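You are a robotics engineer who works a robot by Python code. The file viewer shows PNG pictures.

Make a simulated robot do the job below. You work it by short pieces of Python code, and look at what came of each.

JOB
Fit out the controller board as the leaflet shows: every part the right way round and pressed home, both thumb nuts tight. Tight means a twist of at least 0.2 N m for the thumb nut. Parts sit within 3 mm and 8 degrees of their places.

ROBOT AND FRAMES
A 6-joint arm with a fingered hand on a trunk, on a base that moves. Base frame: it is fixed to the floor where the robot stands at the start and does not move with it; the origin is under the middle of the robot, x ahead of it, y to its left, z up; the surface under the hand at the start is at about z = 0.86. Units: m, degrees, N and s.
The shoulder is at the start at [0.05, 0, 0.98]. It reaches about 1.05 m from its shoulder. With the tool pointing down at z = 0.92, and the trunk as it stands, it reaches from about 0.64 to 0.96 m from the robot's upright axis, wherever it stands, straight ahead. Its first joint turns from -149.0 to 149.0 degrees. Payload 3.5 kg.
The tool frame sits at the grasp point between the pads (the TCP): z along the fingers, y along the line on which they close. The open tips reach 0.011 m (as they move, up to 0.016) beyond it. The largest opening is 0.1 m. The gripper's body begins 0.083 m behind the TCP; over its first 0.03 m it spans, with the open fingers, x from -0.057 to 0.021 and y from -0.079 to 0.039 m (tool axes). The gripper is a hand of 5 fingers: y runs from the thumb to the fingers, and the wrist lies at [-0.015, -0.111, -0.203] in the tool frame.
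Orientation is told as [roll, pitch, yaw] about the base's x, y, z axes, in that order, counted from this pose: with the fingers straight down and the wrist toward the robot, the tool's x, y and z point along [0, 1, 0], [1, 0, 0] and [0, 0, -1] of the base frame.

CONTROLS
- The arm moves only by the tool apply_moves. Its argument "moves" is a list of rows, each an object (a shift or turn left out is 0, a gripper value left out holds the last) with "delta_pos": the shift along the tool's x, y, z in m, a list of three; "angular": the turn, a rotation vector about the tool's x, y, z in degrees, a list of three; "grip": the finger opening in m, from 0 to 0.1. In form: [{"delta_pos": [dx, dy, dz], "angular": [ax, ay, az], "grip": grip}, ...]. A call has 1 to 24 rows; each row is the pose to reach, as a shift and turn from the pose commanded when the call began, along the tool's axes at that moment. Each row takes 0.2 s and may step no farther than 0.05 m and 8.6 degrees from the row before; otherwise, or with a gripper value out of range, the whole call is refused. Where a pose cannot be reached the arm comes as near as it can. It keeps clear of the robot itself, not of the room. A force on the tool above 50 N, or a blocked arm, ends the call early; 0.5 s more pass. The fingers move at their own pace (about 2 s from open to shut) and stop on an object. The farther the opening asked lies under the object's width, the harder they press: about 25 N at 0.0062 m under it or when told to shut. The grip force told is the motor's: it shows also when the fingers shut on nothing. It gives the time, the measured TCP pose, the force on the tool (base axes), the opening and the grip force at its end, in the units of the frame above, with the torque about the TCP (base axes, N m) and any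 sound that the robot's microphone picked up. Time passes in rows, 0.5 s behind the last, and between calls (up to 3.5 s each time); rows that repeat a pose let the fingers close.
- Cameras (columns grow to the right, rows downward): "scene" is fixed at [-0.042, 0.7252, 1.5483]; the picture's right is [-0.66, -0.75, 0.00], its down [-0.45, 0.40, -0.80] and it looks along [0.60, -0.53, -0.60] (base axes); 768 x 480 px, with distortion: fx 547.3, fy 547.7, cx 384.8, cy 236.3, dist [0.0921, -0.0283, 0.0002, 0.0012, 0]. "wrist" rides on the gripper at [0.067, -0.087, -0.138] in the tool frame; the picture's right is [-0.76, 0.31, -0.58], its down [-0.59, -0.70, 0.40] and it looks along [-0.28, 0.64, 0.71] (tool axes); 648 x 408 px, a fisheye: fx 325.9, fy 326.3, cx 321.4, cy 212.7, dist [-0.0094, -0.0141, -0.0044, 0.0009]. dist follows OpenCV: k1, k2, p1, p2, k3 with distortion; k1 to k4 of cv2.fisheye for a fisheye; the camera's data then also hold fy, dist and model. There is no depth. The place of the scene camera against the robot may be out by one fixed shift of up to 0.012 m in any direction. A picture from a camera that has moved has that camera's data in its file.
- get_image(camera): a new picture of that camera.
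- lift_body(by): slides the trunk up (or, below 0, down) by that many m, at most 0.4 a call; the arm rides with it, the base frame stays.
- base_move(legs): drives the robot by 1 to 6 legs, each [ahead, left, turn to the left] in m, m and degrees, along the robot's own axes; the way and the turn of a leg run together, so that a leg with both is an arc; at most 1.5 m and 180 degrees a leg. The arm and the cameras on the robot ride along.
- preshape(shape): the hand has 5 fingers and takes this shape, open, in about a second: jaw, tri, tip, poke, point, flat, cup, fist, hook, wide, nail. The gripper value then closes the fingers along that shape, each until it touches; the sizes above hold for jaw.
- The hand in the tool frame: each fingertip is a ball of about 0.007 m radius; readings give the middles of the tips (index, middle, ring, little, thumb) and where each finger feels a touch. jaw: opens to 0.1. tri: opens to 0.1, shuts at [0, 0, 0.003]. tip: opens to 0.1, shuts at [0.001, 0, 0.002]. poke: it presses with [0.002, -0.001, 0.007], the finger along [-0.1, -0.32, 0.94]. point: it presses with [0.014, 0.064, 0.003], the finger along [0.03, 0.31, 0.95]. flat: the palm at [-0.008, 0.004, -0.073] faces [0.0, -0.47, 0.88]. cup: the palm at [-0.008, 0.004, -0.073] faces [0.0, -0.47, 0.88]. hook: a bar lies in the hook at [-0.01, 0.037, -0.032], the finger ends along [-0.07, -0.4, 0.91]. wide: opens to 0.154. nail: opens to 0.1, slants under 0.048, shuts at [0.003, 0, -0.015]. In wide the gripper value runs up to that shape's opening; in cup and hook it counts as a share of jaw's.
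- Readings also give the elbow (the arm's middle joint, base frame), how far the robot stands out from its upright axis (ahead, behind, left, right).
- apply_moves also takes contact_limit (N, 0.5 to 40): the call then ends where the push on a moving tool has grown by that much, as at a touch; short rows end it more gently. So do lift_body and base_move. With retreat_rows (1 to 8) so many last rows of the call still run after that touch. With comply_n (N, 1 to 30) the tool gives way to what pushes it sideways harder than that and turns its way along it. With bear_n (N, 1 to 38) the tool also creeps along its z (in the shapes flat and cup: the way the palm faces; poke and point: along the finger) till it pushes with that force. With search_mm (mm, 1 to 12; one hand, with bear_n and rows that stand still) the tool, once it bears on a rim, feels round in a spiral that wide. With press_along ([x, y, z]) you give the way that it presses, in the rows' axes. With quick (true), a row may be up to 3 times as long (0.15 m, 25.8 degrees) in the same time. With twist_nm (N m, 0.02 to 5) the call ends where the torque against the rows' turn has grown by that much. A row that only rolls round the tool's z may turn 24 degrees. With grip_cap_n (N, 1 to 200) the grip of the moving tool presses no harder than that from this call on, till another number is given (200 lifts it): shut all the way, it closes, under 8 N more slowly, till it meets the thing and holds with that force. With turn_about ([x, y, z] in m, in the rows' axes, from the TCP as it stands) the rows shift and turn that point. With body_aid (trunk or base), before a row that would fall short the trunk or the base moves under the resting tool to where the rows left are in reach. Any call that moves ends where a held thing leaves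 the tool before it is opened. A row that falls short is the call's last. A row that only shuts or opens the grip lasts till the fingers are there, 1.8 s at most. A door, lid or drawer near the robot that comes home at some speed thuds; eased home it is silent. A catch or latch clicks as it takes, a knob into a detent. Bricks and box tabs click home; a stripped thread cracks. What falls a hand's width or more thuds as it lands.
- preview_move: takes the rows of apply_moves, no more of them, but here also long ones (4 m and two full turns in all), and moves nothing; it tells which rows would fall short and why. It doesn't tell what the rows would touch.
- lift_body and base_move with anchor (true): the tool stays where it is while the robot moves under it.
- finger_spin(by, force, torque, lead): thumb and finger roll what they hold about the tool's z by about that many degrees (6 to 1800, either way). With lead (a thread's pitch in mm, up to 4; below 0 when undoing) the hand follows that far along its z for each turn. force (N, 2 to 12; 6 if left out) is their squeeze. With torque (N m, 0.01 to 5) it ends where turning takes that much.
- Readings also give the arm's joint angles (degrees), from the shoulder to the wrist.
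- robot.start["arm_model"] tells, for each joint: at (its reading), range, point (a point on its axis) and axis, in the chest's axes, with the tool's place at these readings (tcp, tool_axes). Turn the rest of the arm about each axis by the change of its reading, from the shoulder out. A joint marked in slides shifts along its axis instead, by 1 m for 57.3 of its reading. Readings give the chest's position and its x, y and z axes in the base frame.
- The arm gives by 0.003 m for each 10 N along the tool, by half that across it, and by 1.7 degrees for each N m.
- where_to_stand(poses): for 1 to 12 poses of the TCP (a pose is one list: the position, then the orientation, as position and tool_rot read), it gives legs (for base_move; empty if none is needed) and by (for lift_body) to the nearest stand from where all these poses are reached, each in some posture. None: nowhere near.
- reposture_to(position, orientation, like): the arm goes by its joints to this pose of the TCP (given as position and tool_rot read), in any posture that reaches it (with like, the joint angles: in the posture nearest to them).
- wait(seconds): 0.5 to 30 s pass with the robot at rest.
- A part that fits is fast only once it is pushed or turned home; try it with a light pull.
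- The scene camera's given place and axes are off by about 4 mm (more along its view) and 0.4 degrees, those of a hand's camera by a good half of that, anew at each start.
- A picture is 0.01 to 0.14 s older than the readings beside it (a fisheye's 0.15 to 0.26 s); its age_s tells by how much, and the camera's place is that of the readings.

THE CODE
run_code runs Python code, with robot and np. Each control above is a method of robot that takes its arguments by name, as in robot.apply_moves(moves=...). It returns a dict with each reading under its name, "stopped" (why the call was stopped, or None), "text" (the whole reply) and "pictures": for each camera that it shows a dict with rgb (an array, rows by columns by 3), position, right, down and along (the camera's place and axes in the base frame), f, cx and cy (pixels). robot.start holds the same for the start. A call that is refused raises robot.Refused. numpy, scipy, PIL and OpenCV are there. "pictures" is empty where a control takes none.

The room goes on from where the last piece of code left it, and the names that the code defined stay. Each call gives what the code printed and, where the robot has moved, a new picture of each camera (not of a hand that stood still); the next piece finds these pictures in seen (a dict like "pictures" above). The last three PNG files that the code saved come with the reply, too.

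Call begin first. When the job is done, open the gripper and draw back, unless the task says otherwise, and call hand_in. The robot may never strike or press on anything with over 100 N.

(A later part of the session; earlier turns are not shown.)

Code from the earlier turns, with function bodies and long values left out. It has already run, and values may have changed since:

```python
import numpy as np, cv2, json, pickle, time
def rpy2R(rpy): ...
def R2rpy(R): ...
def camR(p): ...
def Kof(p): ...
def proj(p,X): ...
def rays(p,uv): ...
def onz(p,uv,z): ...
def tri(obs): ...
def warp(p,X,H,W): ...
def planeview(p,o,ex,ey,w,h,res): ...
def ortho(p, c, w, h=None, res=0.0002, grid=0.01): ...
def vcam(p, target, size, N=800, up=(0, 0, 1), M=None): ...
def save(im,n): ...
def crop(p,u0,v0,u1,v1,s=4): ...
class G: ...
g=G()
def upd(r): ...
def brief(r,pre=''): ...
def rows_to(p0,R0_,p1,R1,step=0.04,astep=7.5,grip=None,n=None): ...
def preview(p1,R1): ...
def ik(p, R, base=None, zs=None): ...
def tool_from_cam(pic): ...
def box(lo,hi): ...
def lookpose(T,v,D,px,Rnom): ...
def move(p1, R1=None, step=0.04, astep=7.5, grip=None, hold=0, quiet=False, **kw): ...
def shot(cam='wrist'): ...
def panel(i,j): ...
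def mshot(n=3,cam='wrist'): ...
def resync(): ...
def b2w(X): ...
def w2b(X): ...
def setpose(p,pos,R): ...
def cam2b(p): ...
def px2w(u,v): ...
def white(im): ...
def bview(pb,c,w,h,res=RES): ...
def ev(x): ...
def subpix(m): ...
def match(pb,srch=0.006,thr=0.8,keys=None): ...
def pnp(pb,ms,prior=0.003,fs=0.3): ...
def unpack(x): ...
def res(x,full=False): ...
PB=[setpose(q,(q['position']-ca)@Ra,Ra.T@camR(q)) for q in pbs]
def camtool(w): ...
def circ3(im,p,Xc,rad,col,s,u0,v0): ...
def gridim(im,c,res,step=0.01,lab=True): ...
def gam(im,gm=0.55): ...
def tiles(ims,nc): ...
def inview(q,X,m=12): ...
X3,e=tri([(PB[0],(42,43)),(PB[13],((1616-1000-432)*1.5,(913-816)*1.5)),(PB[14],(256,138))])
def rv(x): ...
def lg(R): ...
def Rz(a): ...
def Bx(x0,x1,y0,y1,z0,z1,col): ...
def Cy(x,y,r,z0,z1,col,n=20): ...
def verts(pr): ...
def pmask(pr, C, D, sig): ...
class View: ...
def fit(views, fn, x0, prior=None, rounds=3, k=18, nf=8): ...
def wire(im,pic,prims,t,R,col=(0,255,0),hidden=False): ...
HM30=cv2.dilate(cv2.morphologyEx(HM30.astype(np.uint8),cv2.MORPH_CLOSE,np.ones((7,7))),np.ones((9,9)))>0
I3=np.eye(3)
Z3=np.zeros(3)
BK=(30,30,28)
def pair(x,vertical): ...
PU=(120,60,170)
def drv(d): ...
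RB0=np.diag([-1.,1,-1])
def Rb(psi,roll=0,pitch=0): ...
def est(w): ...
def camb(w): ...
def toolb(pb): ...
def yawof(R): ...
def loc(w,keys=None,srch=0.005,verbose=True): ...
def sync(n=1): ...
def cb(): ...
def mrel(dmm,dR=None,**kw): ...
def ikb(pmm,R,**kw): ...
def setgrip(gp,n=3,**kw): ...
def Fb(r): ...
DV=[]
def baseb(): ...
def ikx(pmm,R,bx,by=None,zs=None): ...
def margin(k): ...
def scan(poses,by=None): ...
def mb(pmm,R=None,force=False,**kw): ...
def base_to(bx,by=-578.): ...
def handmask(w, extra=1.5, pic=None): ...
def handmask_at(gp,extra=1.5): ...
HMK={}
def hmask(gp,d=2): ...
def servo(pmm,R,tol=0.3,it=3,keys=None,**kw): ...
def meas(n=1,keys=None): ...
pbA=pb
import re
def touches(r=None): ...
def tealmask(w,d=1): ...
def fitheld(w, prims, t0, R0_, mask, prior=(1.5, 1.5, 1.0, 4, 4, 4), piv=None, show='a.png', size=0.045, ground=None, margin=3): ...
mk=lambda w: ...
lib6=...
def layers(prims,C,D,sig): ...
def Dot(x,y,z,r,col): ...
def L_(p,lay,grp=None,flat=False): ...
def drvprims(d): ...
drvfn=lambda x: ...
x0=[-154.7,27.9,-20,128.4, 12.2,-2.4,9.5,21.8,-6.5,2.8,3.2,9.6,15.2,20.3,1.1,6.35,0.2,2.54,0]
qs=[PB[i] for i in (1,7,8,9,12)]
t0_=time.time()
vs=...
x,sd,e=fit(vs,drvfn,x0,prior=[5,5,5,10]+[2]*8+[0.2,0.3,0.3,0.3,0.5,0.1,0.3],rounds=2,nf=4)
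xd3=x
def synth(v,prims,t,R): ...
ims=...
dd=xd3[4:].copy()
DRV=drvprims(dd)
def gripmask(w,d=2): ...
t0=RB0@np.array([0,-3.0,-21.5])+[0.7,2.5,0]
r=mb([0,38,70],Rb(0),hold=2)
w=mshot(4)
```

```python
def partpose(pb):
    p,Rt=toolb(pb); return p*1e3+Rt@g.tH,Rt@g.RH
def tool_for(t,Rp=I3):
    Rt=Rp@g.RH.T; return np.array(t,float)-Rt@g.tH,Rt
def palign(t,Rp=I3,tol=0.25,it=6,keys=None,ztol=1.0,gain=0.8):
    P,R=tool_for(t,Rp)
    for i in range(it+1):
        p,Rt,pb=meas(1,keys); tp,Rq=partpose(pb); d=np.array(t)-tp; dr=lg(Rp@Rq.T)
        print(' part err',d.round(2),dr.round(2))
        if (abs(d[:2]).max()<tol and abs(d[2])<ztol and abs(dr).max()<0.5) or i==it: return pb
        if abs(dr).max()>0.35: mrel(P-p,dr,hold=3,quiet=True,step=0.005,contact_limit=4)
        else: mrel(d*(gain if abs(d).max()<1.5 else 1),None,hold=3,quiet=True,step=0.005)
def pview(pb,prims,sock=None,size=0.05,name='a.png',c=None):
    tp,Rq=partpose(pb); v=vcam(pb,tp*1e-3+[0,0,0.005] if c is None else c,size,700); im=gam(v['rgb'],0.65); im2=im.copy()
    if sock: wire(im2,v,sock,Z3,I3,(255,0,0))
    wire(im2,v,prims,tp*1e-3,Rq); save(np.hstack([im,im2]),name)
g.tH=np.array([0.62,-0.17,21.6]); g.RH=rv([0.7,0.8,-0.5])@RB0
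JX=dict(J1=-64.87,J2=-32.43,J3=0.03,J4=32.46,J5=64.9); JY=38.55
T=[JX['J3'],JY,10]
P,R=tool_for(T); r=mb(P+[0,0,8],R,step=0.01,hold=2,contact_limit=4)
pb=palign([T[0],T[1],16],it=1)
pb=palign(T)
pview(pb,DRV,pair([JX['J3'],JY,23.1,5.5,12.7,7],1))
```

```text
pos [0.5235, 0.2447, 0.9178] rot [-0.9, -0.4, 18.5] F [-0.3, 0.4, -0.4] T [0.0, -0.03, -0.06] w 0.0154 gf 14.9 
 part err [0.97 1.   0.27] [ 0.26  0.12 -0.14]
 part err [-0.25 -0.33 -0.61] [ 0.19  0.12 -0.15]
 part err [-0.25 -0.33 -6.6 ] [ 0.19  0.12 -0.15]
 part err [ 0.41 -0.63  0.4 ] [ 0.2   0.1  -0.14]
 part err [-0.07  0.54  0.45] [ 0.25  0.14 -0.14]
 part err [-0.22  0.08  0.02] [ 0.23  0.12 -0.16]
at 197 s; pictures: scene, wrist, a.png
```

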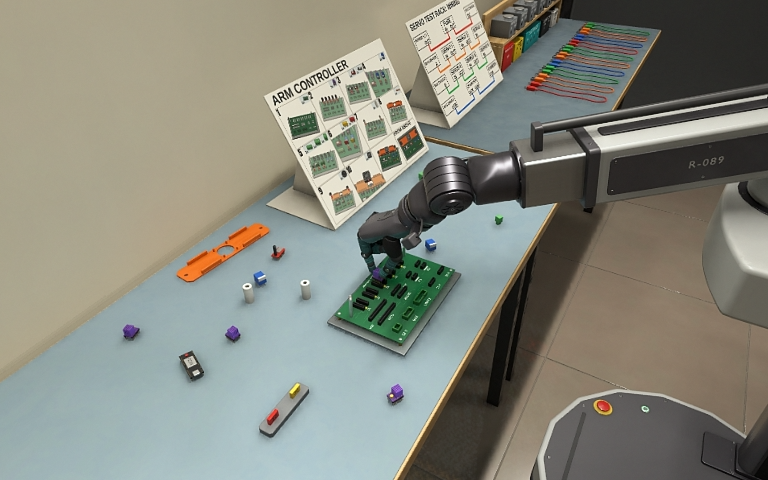

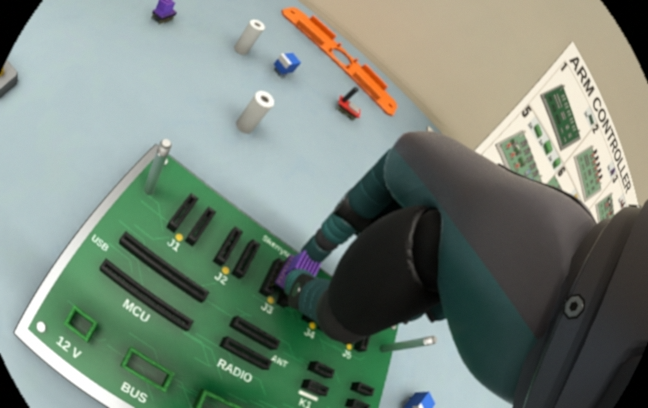

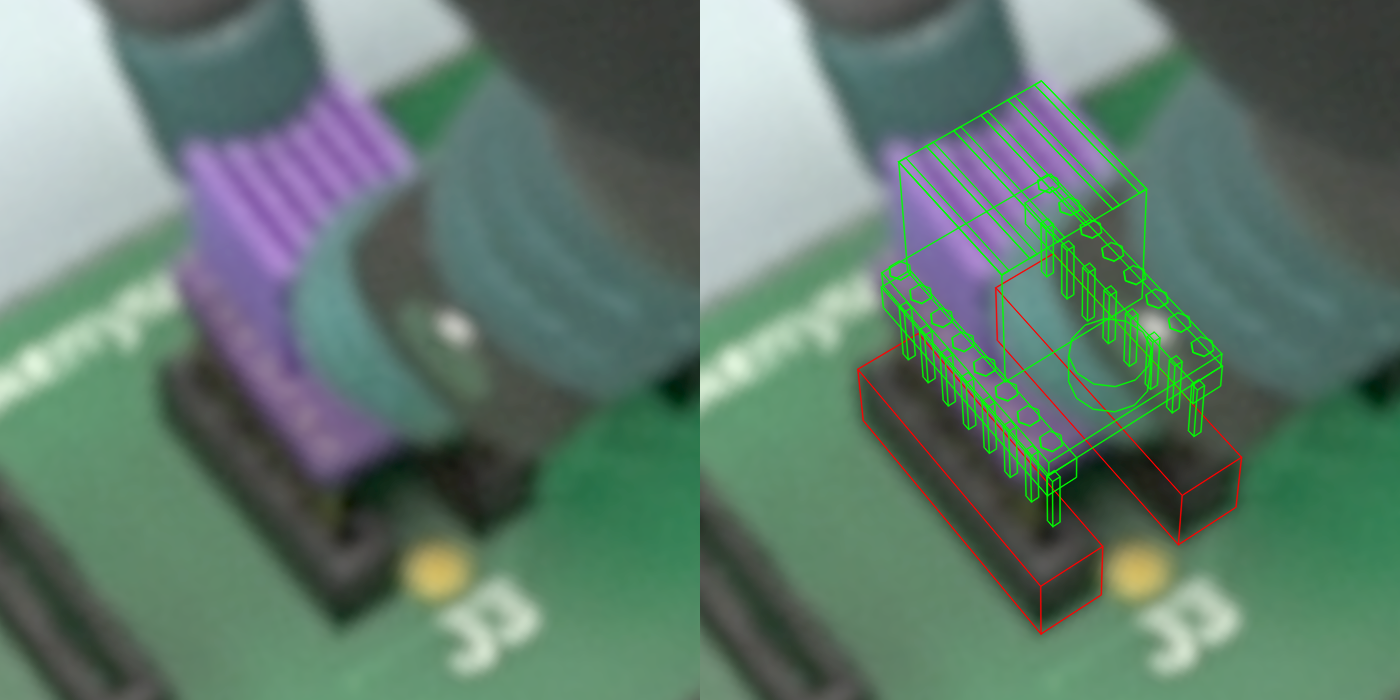

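```python
def drift(w1,w2,box=(275,245,325,300)):
    a=cv2.cvtColor(w1['rgb'],cv2.COLOR_RGB2GRAY).astype(float); return np.abs(w1['rgb'].astype(float)-w2['rgb'])[box[1]:box[3],box[0]:box[2]].mean()
wA=w
for i in range(3):
    w=mshot(3); print(g.r['fingertips'][0],g.r['fingertips'][4],g.r.get('touch'),g.r['grasp_force'],g.r['time_s'])
    tH,RH=fitheld(w,DRV,g.tH+[0,1,0],RB0,gripmask(w),prior=(1.5,1.5,0.3,4,4,4),show='a.png')
    upd(robot.wait(seconds=2))
save(np.hstack([crop(wA,260,220,350,330,7),crop(w,260,220,350,330,7)]),'b.png')
```

```text
[0.0009, 0.0141, 0.0029] [0.0021, -0.0065, 0.0021] [[0.0009, 0.0102, 0.0032], None, None, None, [0.0012, -0.0012, 0.002]] 15.0 197.1
held dx [ 0.55 -0.64 -0.03  0.57  0.27  3.99] sd [0.12 0.2  0.28 0.87 0.55 0.17] e [8.1] t [ 1.2   0.01 21.58] rot vs nominal [0.6 0.3 4. ]
[0.0037, 0.0128, 0.0034] [-0.0019, -0.0068, 0.0017] [[0.0029, 0.0098, 0.0036], None, None, None, [-0.001, -0.0027, 0.0035]] 15.3 199.1
held dx [ -0.24  -0.41  -0.04   3.57   2.78 -17.18] sd [0.13 0.2  0.28 0.85 0.6  0.64] e [6.5] t [ 1.34 -0.93 21.54] rot vs nominal [  3.6   2.8 -17.2]
[0.0046, 0.0136, 0.0024] [0.0038, -0.0078, 0.0019] [[0.004, 0.0094, 0.0032], None, None, None, [0.0036, -0.0028, 0.0032]] 14.8 201.1
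held dx [ 2.31 -0.98 -0.01  2.41  5.3  -3.74] sd [0.13 0.21 0.29 1.24 0.6  0.67] e [7.] t [ 4.68 -1.   21.51] rot vs nominal [ 2.4  5.3 -3.7]
at 203 s; pictures: scene, wrist, a.png, b.png
```

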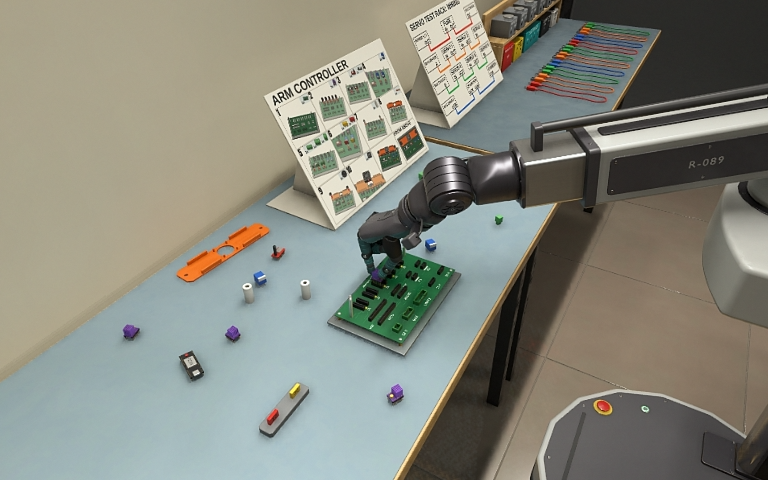

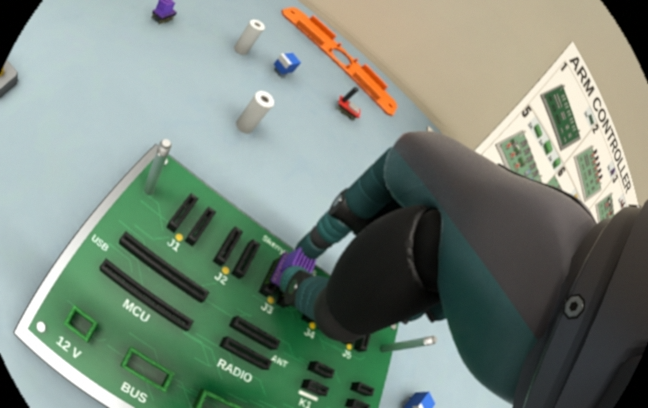

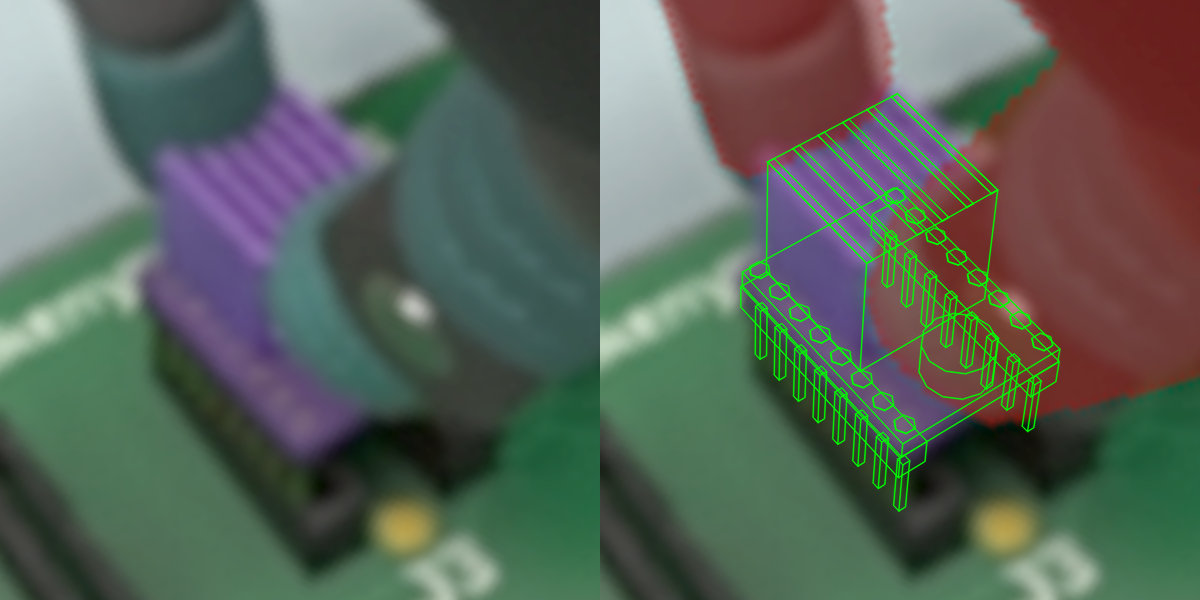

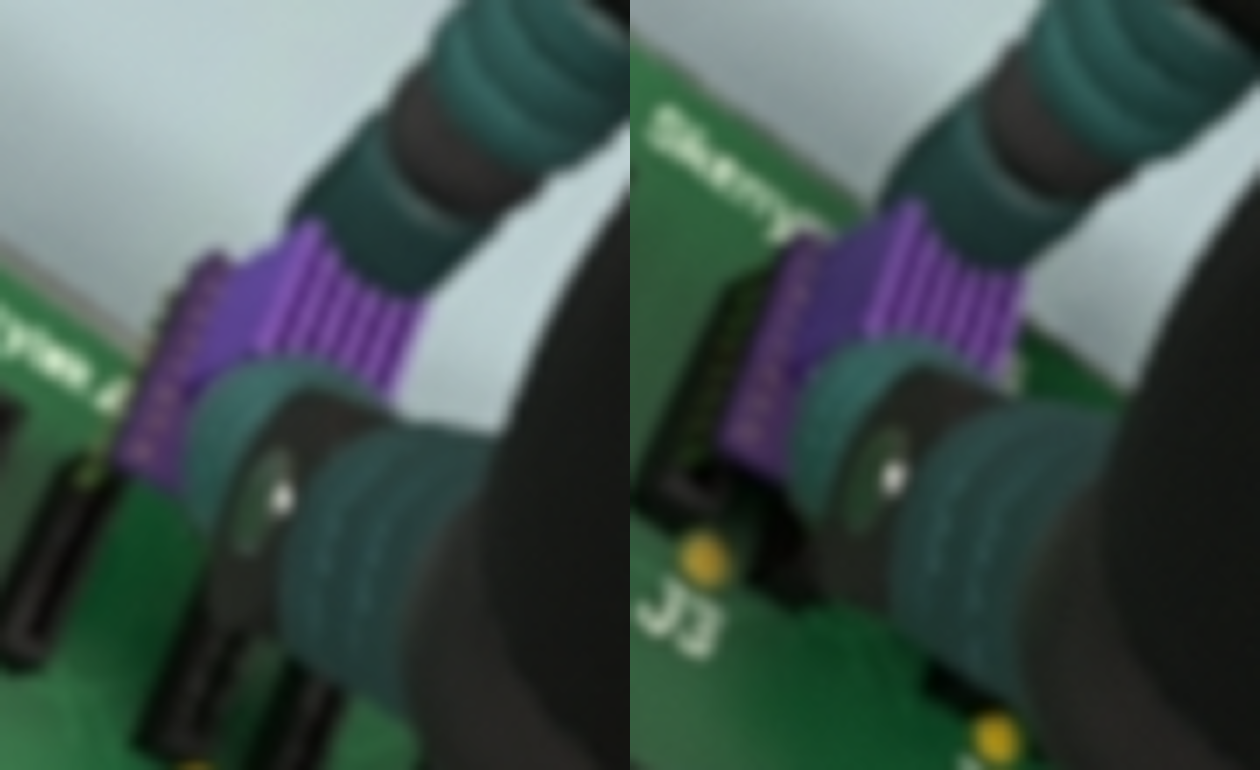

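```python
def ftp(r):
    f=np.array(r['fingertips'])[[0,4]]*1e3; t=r.get('touch'); 
    return 't=%.1f idx %s th %s gf %.1f touch %s F %s'%(r['time_s'],f[0].round(1),f[1].round(1),r['grasp_force'],None if t is None else [None if x is None else (np.array(x)*1e3).round(1).tolist() for x in (t[0],t[4])],r['wrist_force'])
r=mrel([0,0,2],quiet=True,grip_cap_n=7); print(ftp(r))
ims=[]
for i in range(8):
    r=upd(robot.wait(seconds=0.7)); print(ftp(r)); ims.append(crop(shot(),265,230,340,315,5))
save(tiles(ims,4),'a.png')
```

```text
t=203.8 idx [ 1.3 13.6  2.6] th [ 5.8 -8.2  1.6] gf 8.0 touch [[2.6, 9.4, 3.3], [3.7, -3.4, 2.9]] F [-0.3, 0.2, 0.4]
t=204.5 idx [ 1.3 13.6  2.6] th [ 4.  -7.8  2.9] gf 7.0 touch [[1.9, 9.6, 3.0], [3.7, -2.8, 3.2]] F [0.7, -1.0, 0.4]
t=205.2 idx [ 1.3 13.6  2.6] th [ 1.6 -7.4  2.7] gf 7.1 touch [[1.1, 9.3, 3.5], [1.9, -2.9, 3.0]] F [0.2, -0.3, -0.9]
t=205.9 idx [ 1.3 13.6  2.6] th [ 1.  -9.1  2.3] gf 7.2 touch [[1.0, 8.9, 2.5], [0.9, -3.2, 2.8]] F [0.2, 0.3, -0.8]
t=206.6 idx [ 1.3 13.6  2.6] th [ 1.  -9.1  2.3] gf 7.3 touch [[0.4, 8.7, 2.9], [1.2, -2.4, 2.5]] F [0.7, 0.7, 0.5]
t=207.3 idx [ 1.3 13.6  2.6] th [ 1.  -9.6  1.9] gf 7.0 touch [[1.2, 8.9, 2.5], [-0.1, -3.1, 2.8]] F [0.1, -0.3, 0.5]
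t=208.0 idx [ 1.3 13.6  2.6] th [-0.9 -8.1  2.5] gf 6.7 touch [[1.3, 8.4, 2.3], [-0.2, -2.7, 3.2]] F [-0.1, 0.1, 0.4]
t=208.7 idx [ 1.3 13.6  2.6] th [-0.7 -9.3  1.9] gf 7.2 touch [[0.8, 9.4, 2.9], [0.1, -3.1, 4.2]] F [0.1, 0.1, 0.0]
t=209.4 idx [ 1.3 13.6  2.6] th [-0.7 -9.3  1.9] gf 7.0 touch [[1.2, 8.7, 2.7], [0.3, -2.3, 3.5]] F [-0.3, -0.1, -0.6]
at 209 s; pictures: scene, wrist, a.png
```

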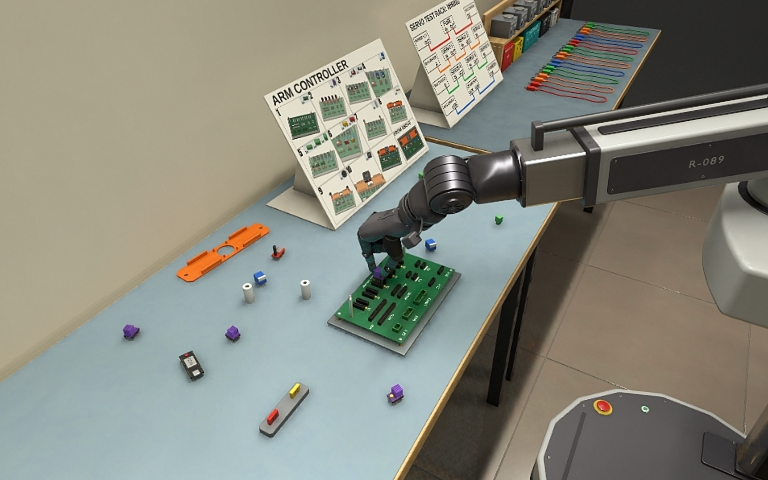

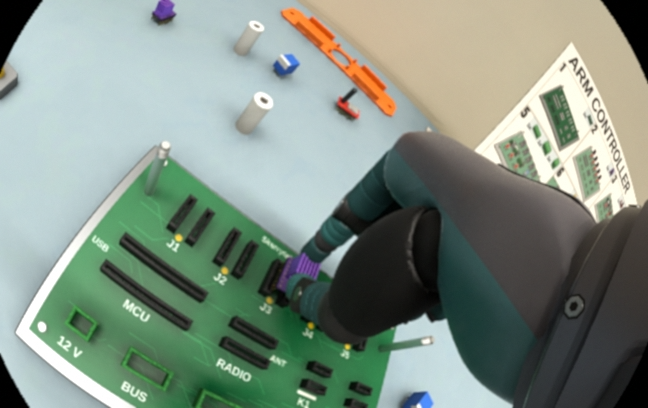

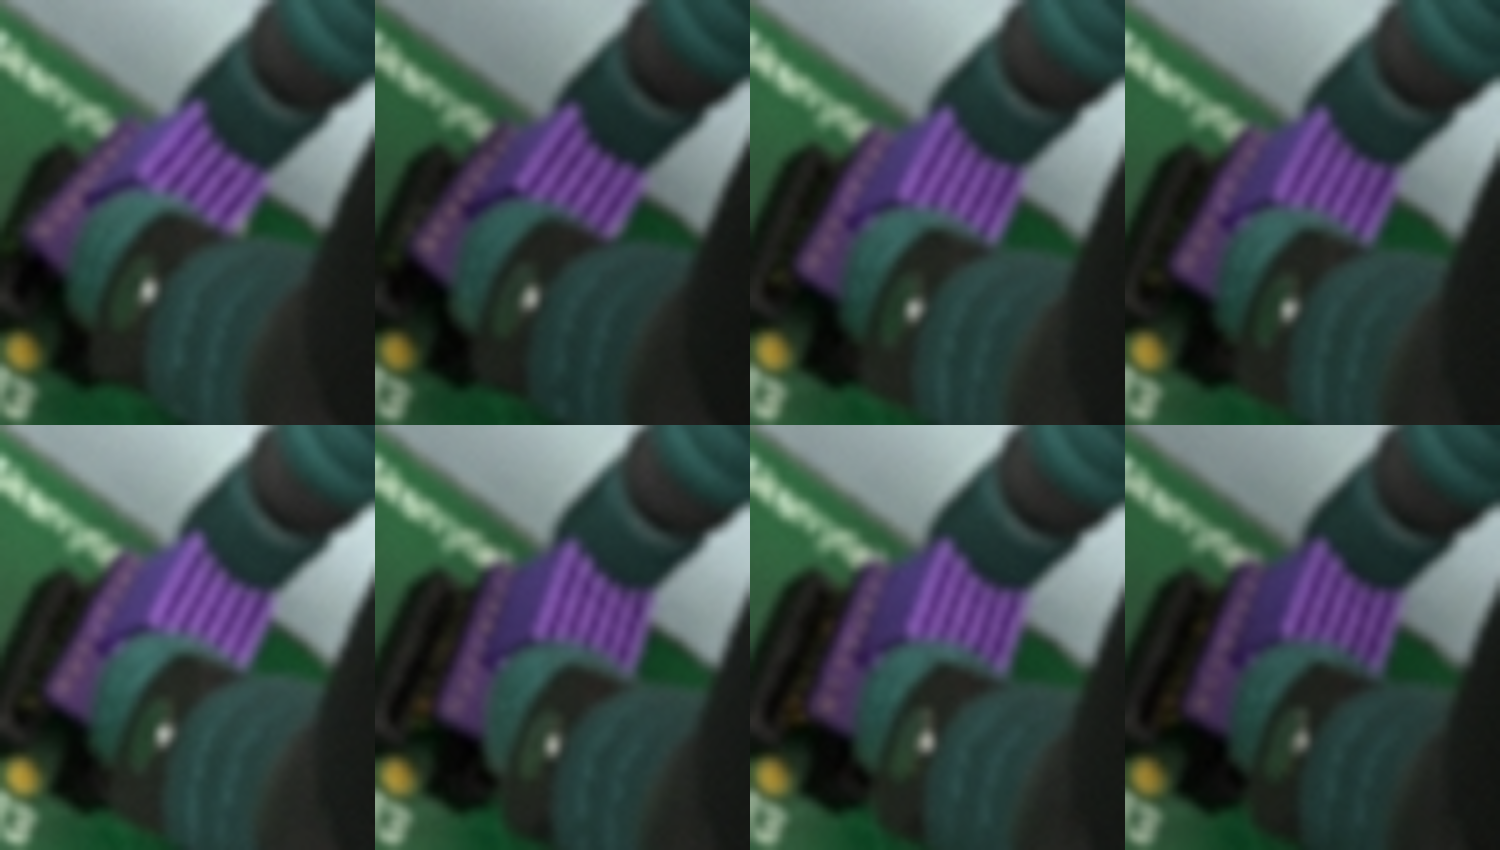

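```python
def track(w,prims,prior=(1.5,1.5,0.3,3,3,8),show=None,z=None,quiet=False):
    # multi-start in yaw, depth tied to z
    ct=camtool(w); mask=gripmask(w); best=None; piv=np.array([0.8,2.5,3.])
    t0=g.tH.copy(); R0_=g.RH.copy()
    if z is not None: t0[2]=z
    def fn(x):
        Rr=rv(x[3:]); return prims,(piv+Rr@(t0-piv)+x[:3])*1e-3,Rr@R0_
    v=View(ct,*fn(np.zeros(6)),margin=5,mask=mask); c=[]
    for yaw in (-12,-8,-4,0,4,8,12):
        for dx in (-2,-1,0,1,2):
            x=np.array([dx,0,0,0,0,yaw],float); r=v.res(*fn(x)); c.append((r@r,x))
    x=min(c,key=lambda a:a[0])[1]; _,t1,R1=fn(x)
    g.tH,g.RH=fitheld(w,prims,t1*1e3,R1,mask,prior=prior,show=show,piv=piv)
for i in range(6):
    r=upd(robot.wait(seconds=1.5)); print(ftp(r)); w=mshot(2); track(w,DRV,z=21.6,show='a.png')
```

```text
t=210.9 idx [ 1.3 13.6  2.6] th [ 0.9 -7.5  1.7] gf 7.0 touch [[0.7, 10.3, 2.8], [1.3, -2.6, 2.9]] F [-0.6, -0.1, -0.6]
held dx [ 0.2  -0.45 -0.04  1.48 -0.36  0.67] sd [0.12 0.2  0.28 0.88 0.06 0.54] e [8.5] t [ 0.74 -1.1  21.48] rot vs nominal [2.2 0.5 0.2]
t=212.4 idx [ 1.3 13.6  2.6] th [ 0.9 -7.5  1.7] gf 7.0 touch [[1.1, 10.9, 3.6], [1.6, -3.8, 3.4]] F [-0.4, 0.4, -0.9]
held dx [-0.01 -0.02 -0.06 -0.01  0.19  0.27] sd [0.12 0.2  0.28 0.85 0.48 0.53] e [8.9] t [ 0.81 -1.11 21.54] rot vs nominal [2.2 0.6 0.4]
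t=213.9 idx [ 1.3 13.6  2.6] th [ 0.9 -7.5  1.7] gf 7.2 touch [[0.6, 9.9, 2.8], [0.6, -2.6, 3.6]] F [-0.2, -0.8, 0.3]
held dx [-0.02  0.05 -0.06 -0.37 -0.23 -0.13] sd [0.12 0.2  0.28 0.86 0.06 0.53] e [8.7] t [ 0.71 -0.94 21.56] rot vs nominal [1.8 0.4 0.3]
t=215.4 idx [ 1.3 13.6  2.6] th [ 0.9 -7.5  1.7] gf 7.0 touch [[1.0, 9.8, 2.7], [0.7, -3.1, 2.9]] F [0.3, 0.9, -0.1]
held dx [-0.    0.04 -0.02  0.26  0.14  0.04] sd [0.12 0.2  0.28 0.88 0.06 0.53] e [9.1] t [ 0.75 -0.99 21.57] rot vs nominal [2.1 0.6 0.4]
t=216.9 idx [ 1.3 13.6  2.6] th [ 0.9 -7.5  1.7] gf 6.7 touch [[0.5, 10.3, 3.2], [0.8, -3.7, 2.8]] F [0.2, 0.3, 0.0]
held dx [-0.01  0.16 -0.05 -0.29  0.09 -0.28] sd [0.12 0.2  0.28 0.97 0.5  0.58] e [7.5] t [ 0.75 -0.73 21.57] rot vs nominal [1.8 0.6 0.1]
t=218.4 idx [ 1.3 13.6  2.6] th [ 0.9 -7.5  1.7] gf 7.2 touch [[1.1, 10.3, 3.1], [1.4, -3.3, 3.1]] F [-0.1, 0.8, -0.5]
held dx [ 0.01 -0.01 -0.06  0.64 -0.38  0.29] sd [0.12 0.2  0.28 0.92 0.07 0.55] e [8.1] t [ 0.65 -0.95 21.5 ] rot vs nominal [2.4 0.3 0.4]
at 218 s; pictures: scene, wrist, a.png
```

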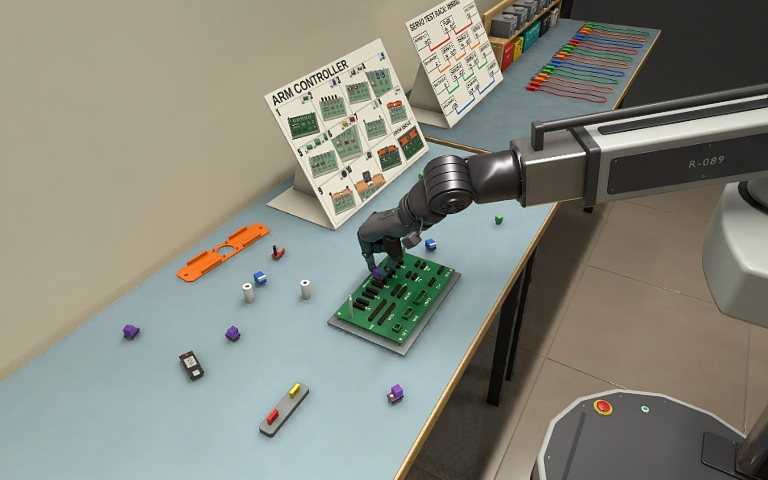

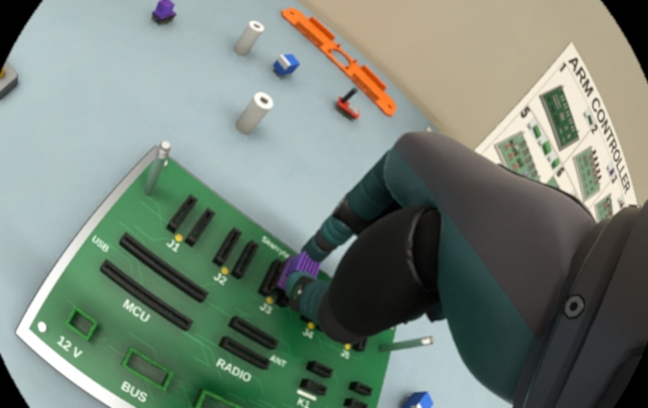

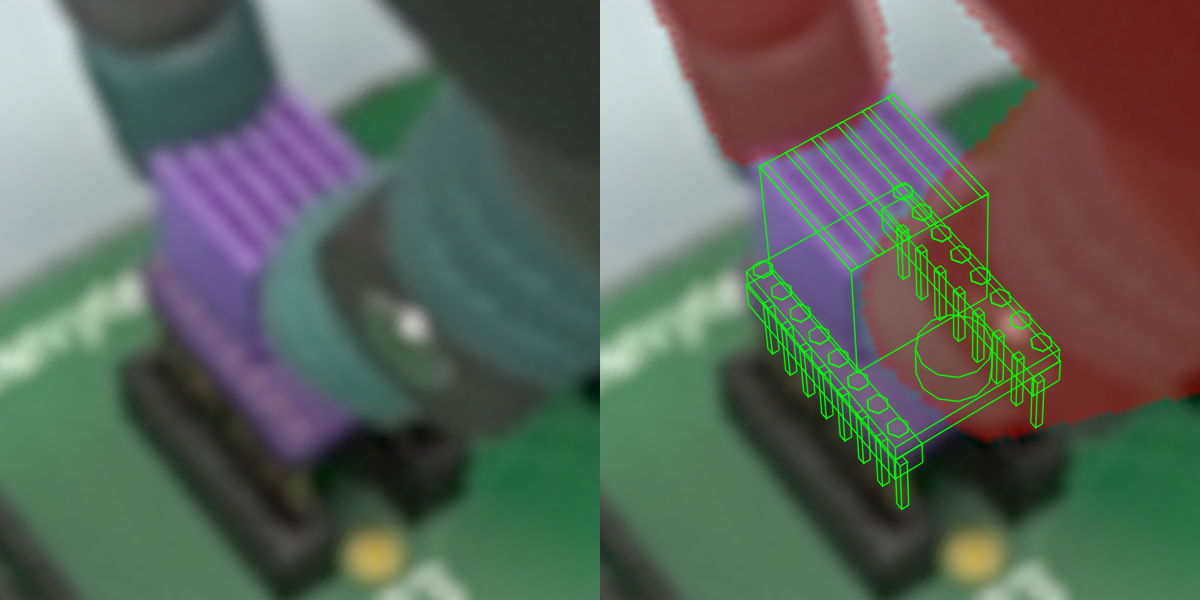

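```python
g.tH=np.array([0.72,-0.8,21.55]); g.RH=rv([1.8,0.5,0.3])@RB0
pb=palign([T[0],T[1],9.5])
def down(dz,lim=3,step=0.0005,**kw):
    p0,R0_=g.cp.copy(),g.cR.copy(); n=int(np.ceil(abs(dz)*1e-3/step)); n=min(n,24)
    rows=rows_to(p0,R0_,p0+[0,0,-dz*1e-3],R0_,n=n)
    r=upd(robot.apply_moves(moves=rows,contact_limit=lim,**kw))
    if r['stopped']:
        m=re.search(r'row (\d+)',r['stopped']); k=int(m.group(1)) if m else n
        g.cp=p0+[0,0,-dz*1e-3*max(k-1.0,0)/n]; print('stopped:',r['stopped'][:90])
    else: g.cp=p0+[0,0,-dz*1e-3]
    print(ftp(r),'Fb',Fb(r).round(1),[l for l in r['text'].split('\n') if 'sound' in l or 'click' in l]); return r
r=down(9,lim=3)
p,Rt,pb=meas(2); print('rigid',partpose(pb)[0])
tH0,RH0=g.tH.copy(),g.RH.copy()
track(pb,DRV,show='b.png'); print('refit',partpose(pb)[0],lg(partpose(pb)[1]))
pview(pb,DRV,pair([JX['J3'],JY,23.1,5.5,12.7,7],1))
```

```text
part err [-0.08  1.   -2.44] [1.35 0.44 0.67]
 part err [ 0.04 -0.3  -0.73] [-0.27  0.19  0.14]
 part err [-0.04 -0.21 -0.67] [-0.25  0.18  0.17]
stopped: stopped in row 6: the force on the tool changed by as much as was asked; the commanded pos
t=221.9 idx [ 1.3 13.6  2.6] th [ 0.9 -7.5  1.7] gf 7.0 touch [[0.8, 10.3, 3.0], [0.9, -3.3, 3.0]] F [0.6, 0.2, 0.1] Fb [0.  0.6 0.1] []
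rigid [-0.0966 37.9668  8.0177]
held dx [ 0.1  -0.07 -0.1  -1.07  0.78 -0.58] sd [0.12 0.19 0.28 1.   0.54 0.55] e [8.3] t [ 1.05 -0.53 21.51] rot vs nominal [ 0.7  1.3 -0.3]
refit [-0.4229 38.2362  8.0662] [1.3016 0.5846 0.4407]
at 222 s; pictures: scene, wrist, b.png, a.png
```

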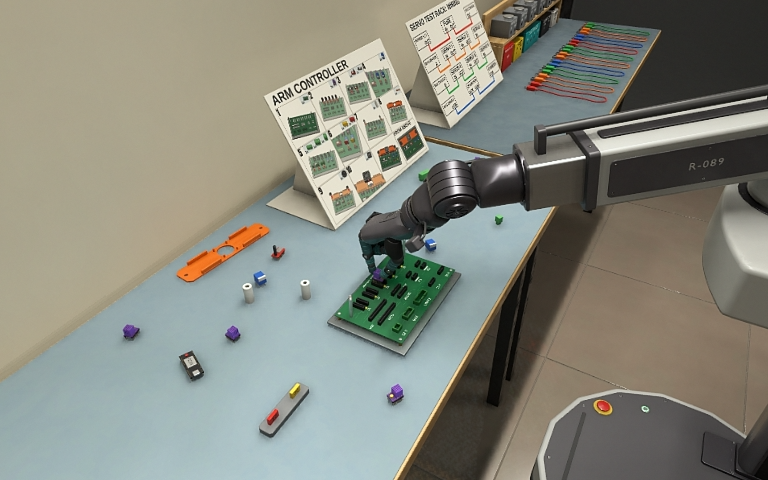

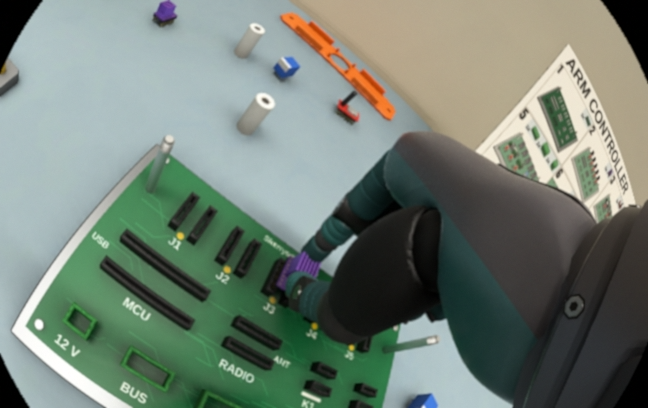

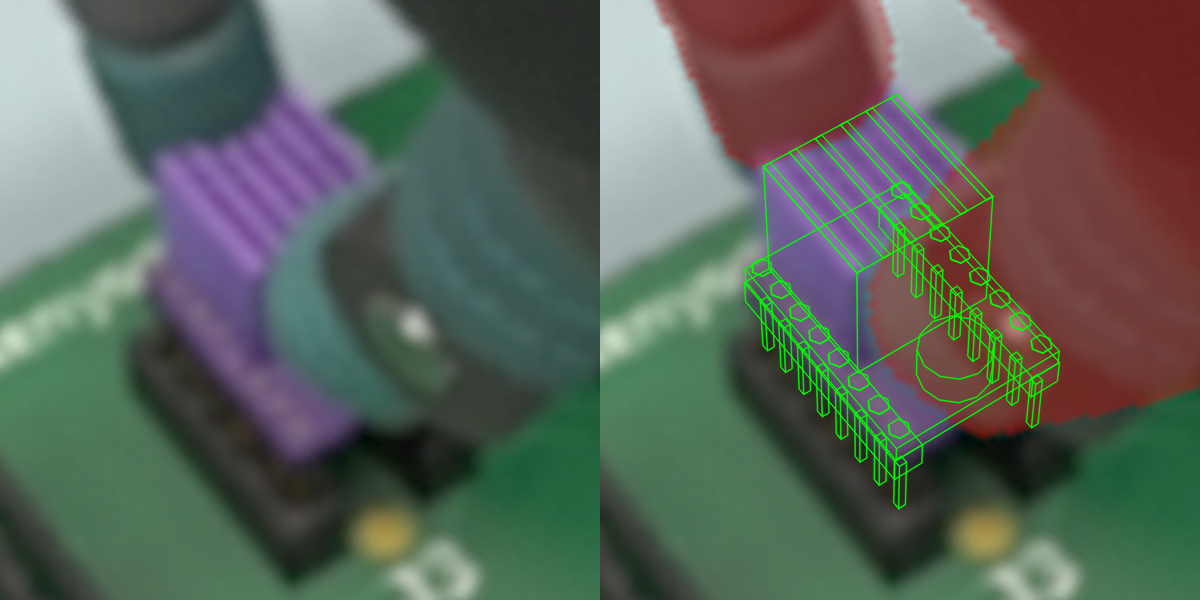

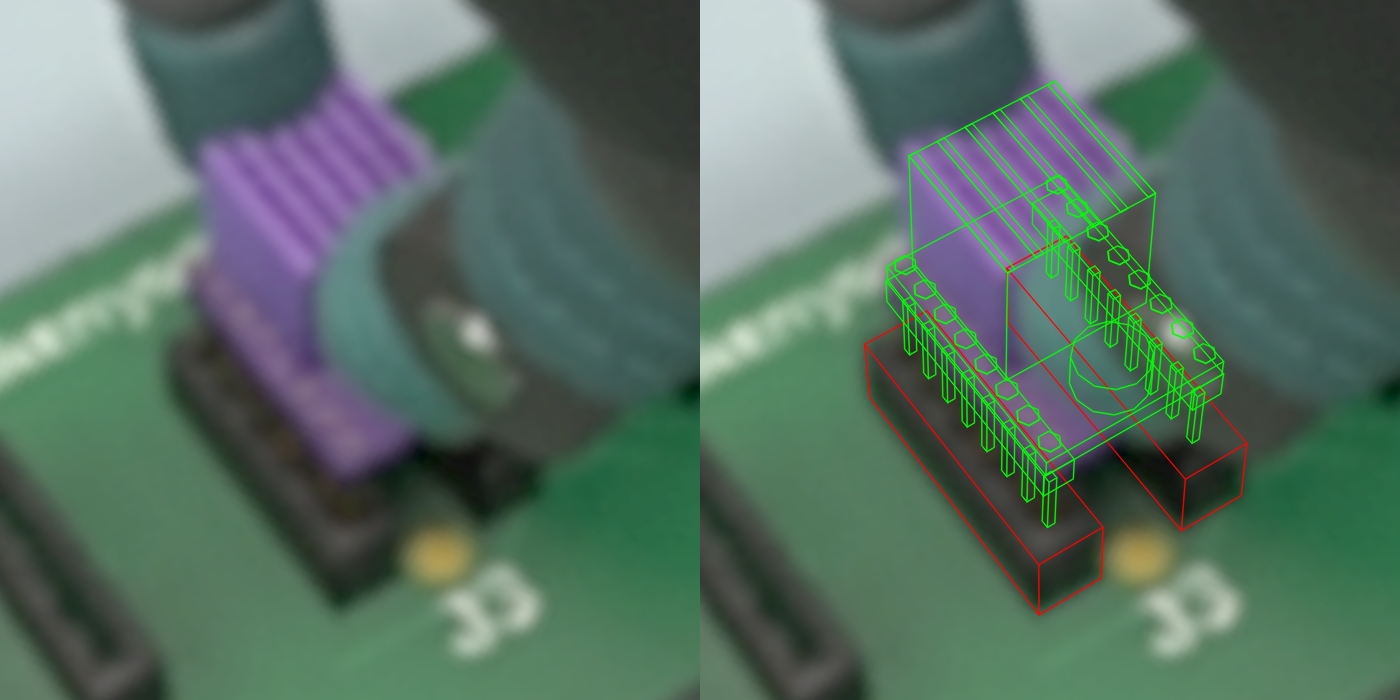

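```python
def tap(t,prims,ztop,lim=2.5,keys=None,Rp=I3,depth=4,tol=0.2):
    p,Rt,pb=meas(1,keys); tp,_=partpose(pb)
    if tp[2]<ztop+1.0: mrel([0,0,ztop+1.8-tp[2]],hold=2,quiet=True)
    pb=palign([t[0],t[1],ztop+1.5],Rp,tol=tol,keys=keys,it=7)
    r=down(depth,lim=lim,step=0.0004)
    p,Rt,pb=meas(2,keys); tp,Rq=partpose(pb); print('TAP ->',tp.round(2),'err',(tp[:2]-np.array(t[:2])).round(2)); return pb
g.tH=np.array([0.9,-0.6,21.55]); g.RH=rv([1.1,1.0,0])@RB0
pb=tap([T[0],T[1]+0.3],DRV,7.6)
tH0,RH0=g.tH.copy(),g.RH.copy()
track(pb,DRV,show=None); print('refit',partpose(pb)[0],lg(partpose(pb)[1]))
pview(pb,DRV,pair([JX['J3'],JY,23.1,5.5,12.7,7],1))
```

```text
part err [-0.04 -0.3  -0.01] [-0.98 -0.39 -0.14]
 part err [ 0.58  0.1  -0.79] [ 0.11 -0.25  0.36]
 part err [-0.17  0.25  0.29] [ 0.11 -0.17 -0.13]
 part err [-0.08  0.39  0.34] [ 0.09 -0.18 -0.14]
 part err [0.06 0.56 0.17] [-0.02 -0.12 -0.13]
 part err [-0.43 -0.21 -0.26] [-0.19  0.3  -0.12]
 part err [ 0.11 -0.92 -0.31] [-0.23  0.37 -0.14]
 part err [ 0.45 -0.42 -0.25] [-0.07 -0.07 -0.14]
stopped: stopped in row 5: the force on the tool changed by as much as was asked; the commanded pos
t=230.7 idx [ 0.7 15.4  3.5] th [ 0.  -8.4  1.6] gf 6.9 touch [[1.4, 9.9, 3.5], [-0.2, -1.8, 2.6]] F [0.9, 0.6, 0.8] Fb [-0.3  1.   0.8] []
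TAP -> [-0.17 38.33  8.73] err [-0.2  -0.52]
held dx [-0.14  0.54 -0.1  -1.62 -0.03 -0.79] sd [0.12 0.19 0.27 0.91 0.06 0.52] e [9.1] t [ 0.71  0.47 21.53] rot vs nominal [-0.5  1.  -0.8]
refit [ 0.0102 39.3983  8.7744] [1.6385 0.0106 0.966 ]
at 231 s; pictures: scene, wrist, a.png
```

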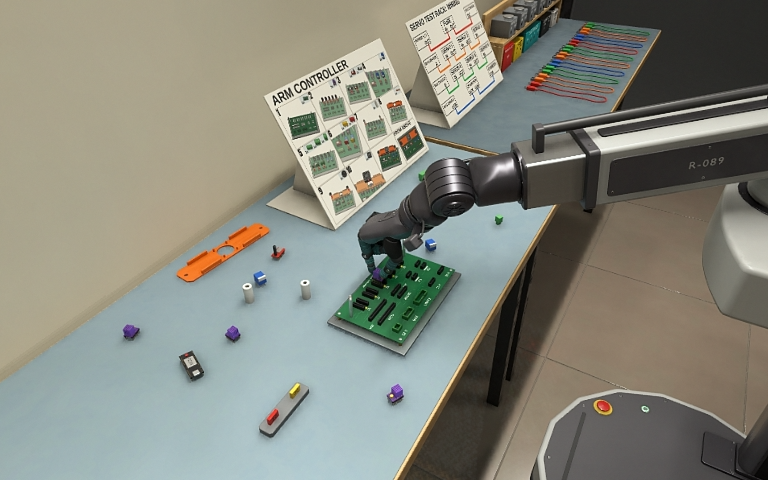

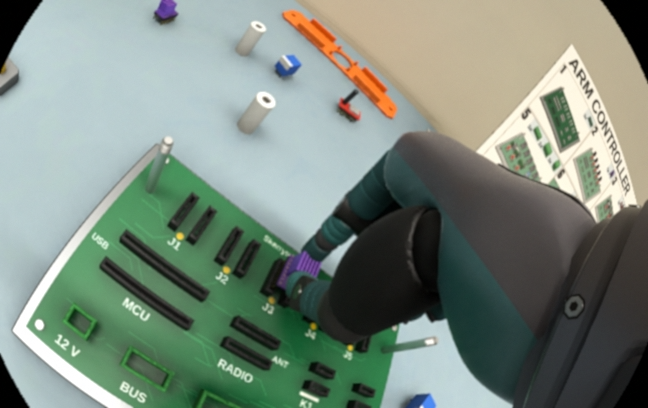

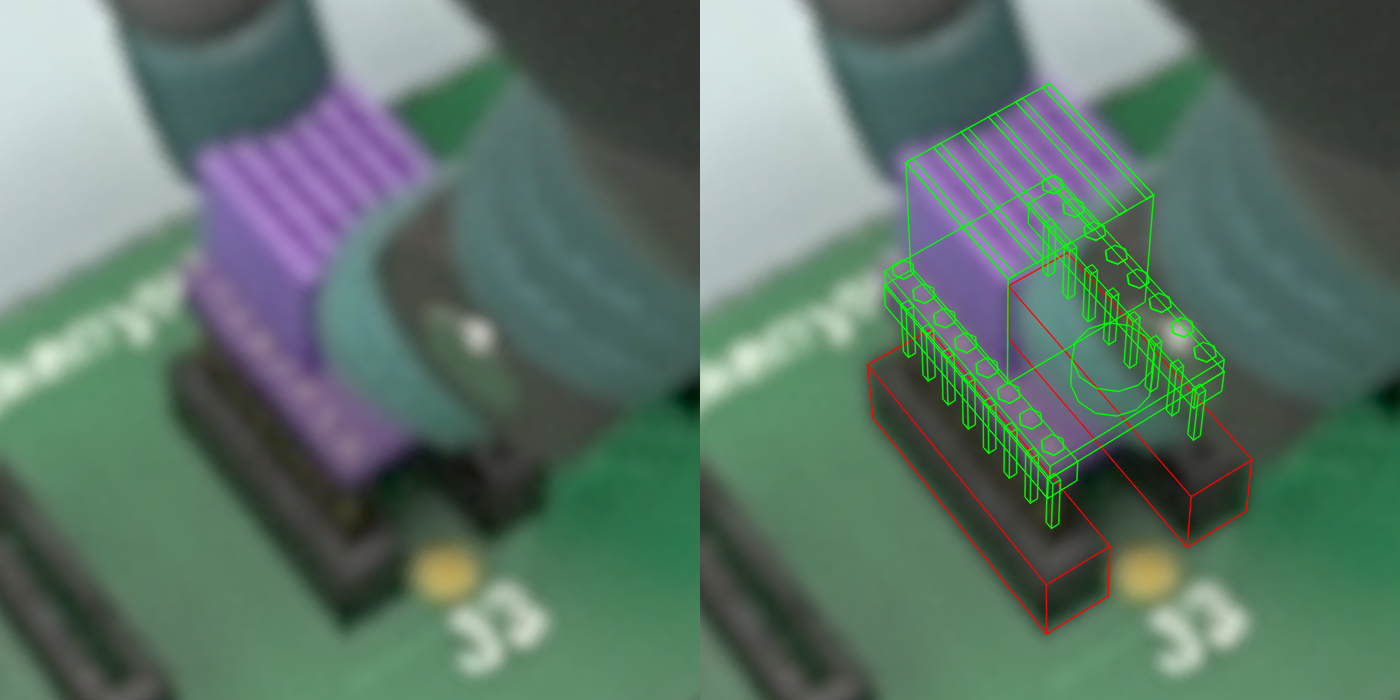

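```python
def state(prims,keys=None,sock=None,z=None,show=True):
    p,Rt,pb=meas(2,keys); print('tool',p.round(2),'rigid',partpose(pb)[0].round(2))
    track(pb,prims,show=None,z=z,prior=(1.5,1.5,0.6,5,8,8)); tp,Rq=partpose(pb); print('refit',tp.round(2),lg(Rq).round(1))
    if show: pview(pb,prims,sock)
    return pb
r=mrel([0,-0.4,0],quiet=True)
r=upd(robot.apply_moves(moves=[dict(delta_pos=[0,0,0])]*3,bear_n=5,search_mm=2)); print(r['text'])
pb=state(DRV,sock=pair([JX['J3'],JY,23.1,5.5,12.7,7],1))
```

```text
time_s: 233.5
position: [0.525, 0.2446, 0.906]
tool_rot: [-0.5, 0.5, 19.1]
wrist_force: [0.6, 0.1, 1.4]
mean force: [-1.11, -0.18, 2.83]
ft_torque: [-0.02, -0.01, 0.01]
width: 0.0109
grasp_force: 7.1
shape: tip
fingertips: [[0.0007, 0.0154, 0.0035], [-0.0083, -0.0161, -0.049], [-0.0226, -0.0197, -0.0552], [-0.0321, -0.0166, -0.0628], [0.0, -0.0065, 0.0018]]
touch: [[0.0009, 0.0102, 0.0035], -, -, -, [-0.0001, -0.0032, 0.003]]
joint angles: [-32.3, 81.0, 0.0, 3.9, -24.3, -51.7, 42.3]
elbow: [0.3681, 0.1167, 1.1231]
joints allow a turn about the tool's z of: [110.0, -170.0]
the tool went since the first touch: [-0.0006, 0.0002, 0.0]
trunk travel left (down, up): [-0.691, 0.019]
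robot x, y, heading: [0.0417, -0.2469, 19.0]
stands out: [0.659, 0.327, 0.39, 0.31]
chest position: [0.0398, -0.2408, 1.1961]
chest axes: [[0.945, 0.3271, 0.0008], [-0.3271, 0.945, -0.0013], [-0.0012, 0.0009, 1.0]]
heard: snap
stopped in row 3: it sank and bears again, or is held from two sides; the commanded pose is now the measured one
tool [ 0.36 38.01 25.25] rigid [-0.11 38.33  3.71]
held dx [ 0.35 -0.38 -0.49  0.86  2.34  0.44] sd [0.2  0.29 0.46 0.97 0.47 0.53] e [8.1] t [ 1.84 -0.19 21.  ] rot vs nominal [ 0.3  3.3 -0.3]
refit [-1.24 37.67  4.23] [-0.7  2.7  0.5]
at 234 s; pictures: scene, wrist, a.png
```

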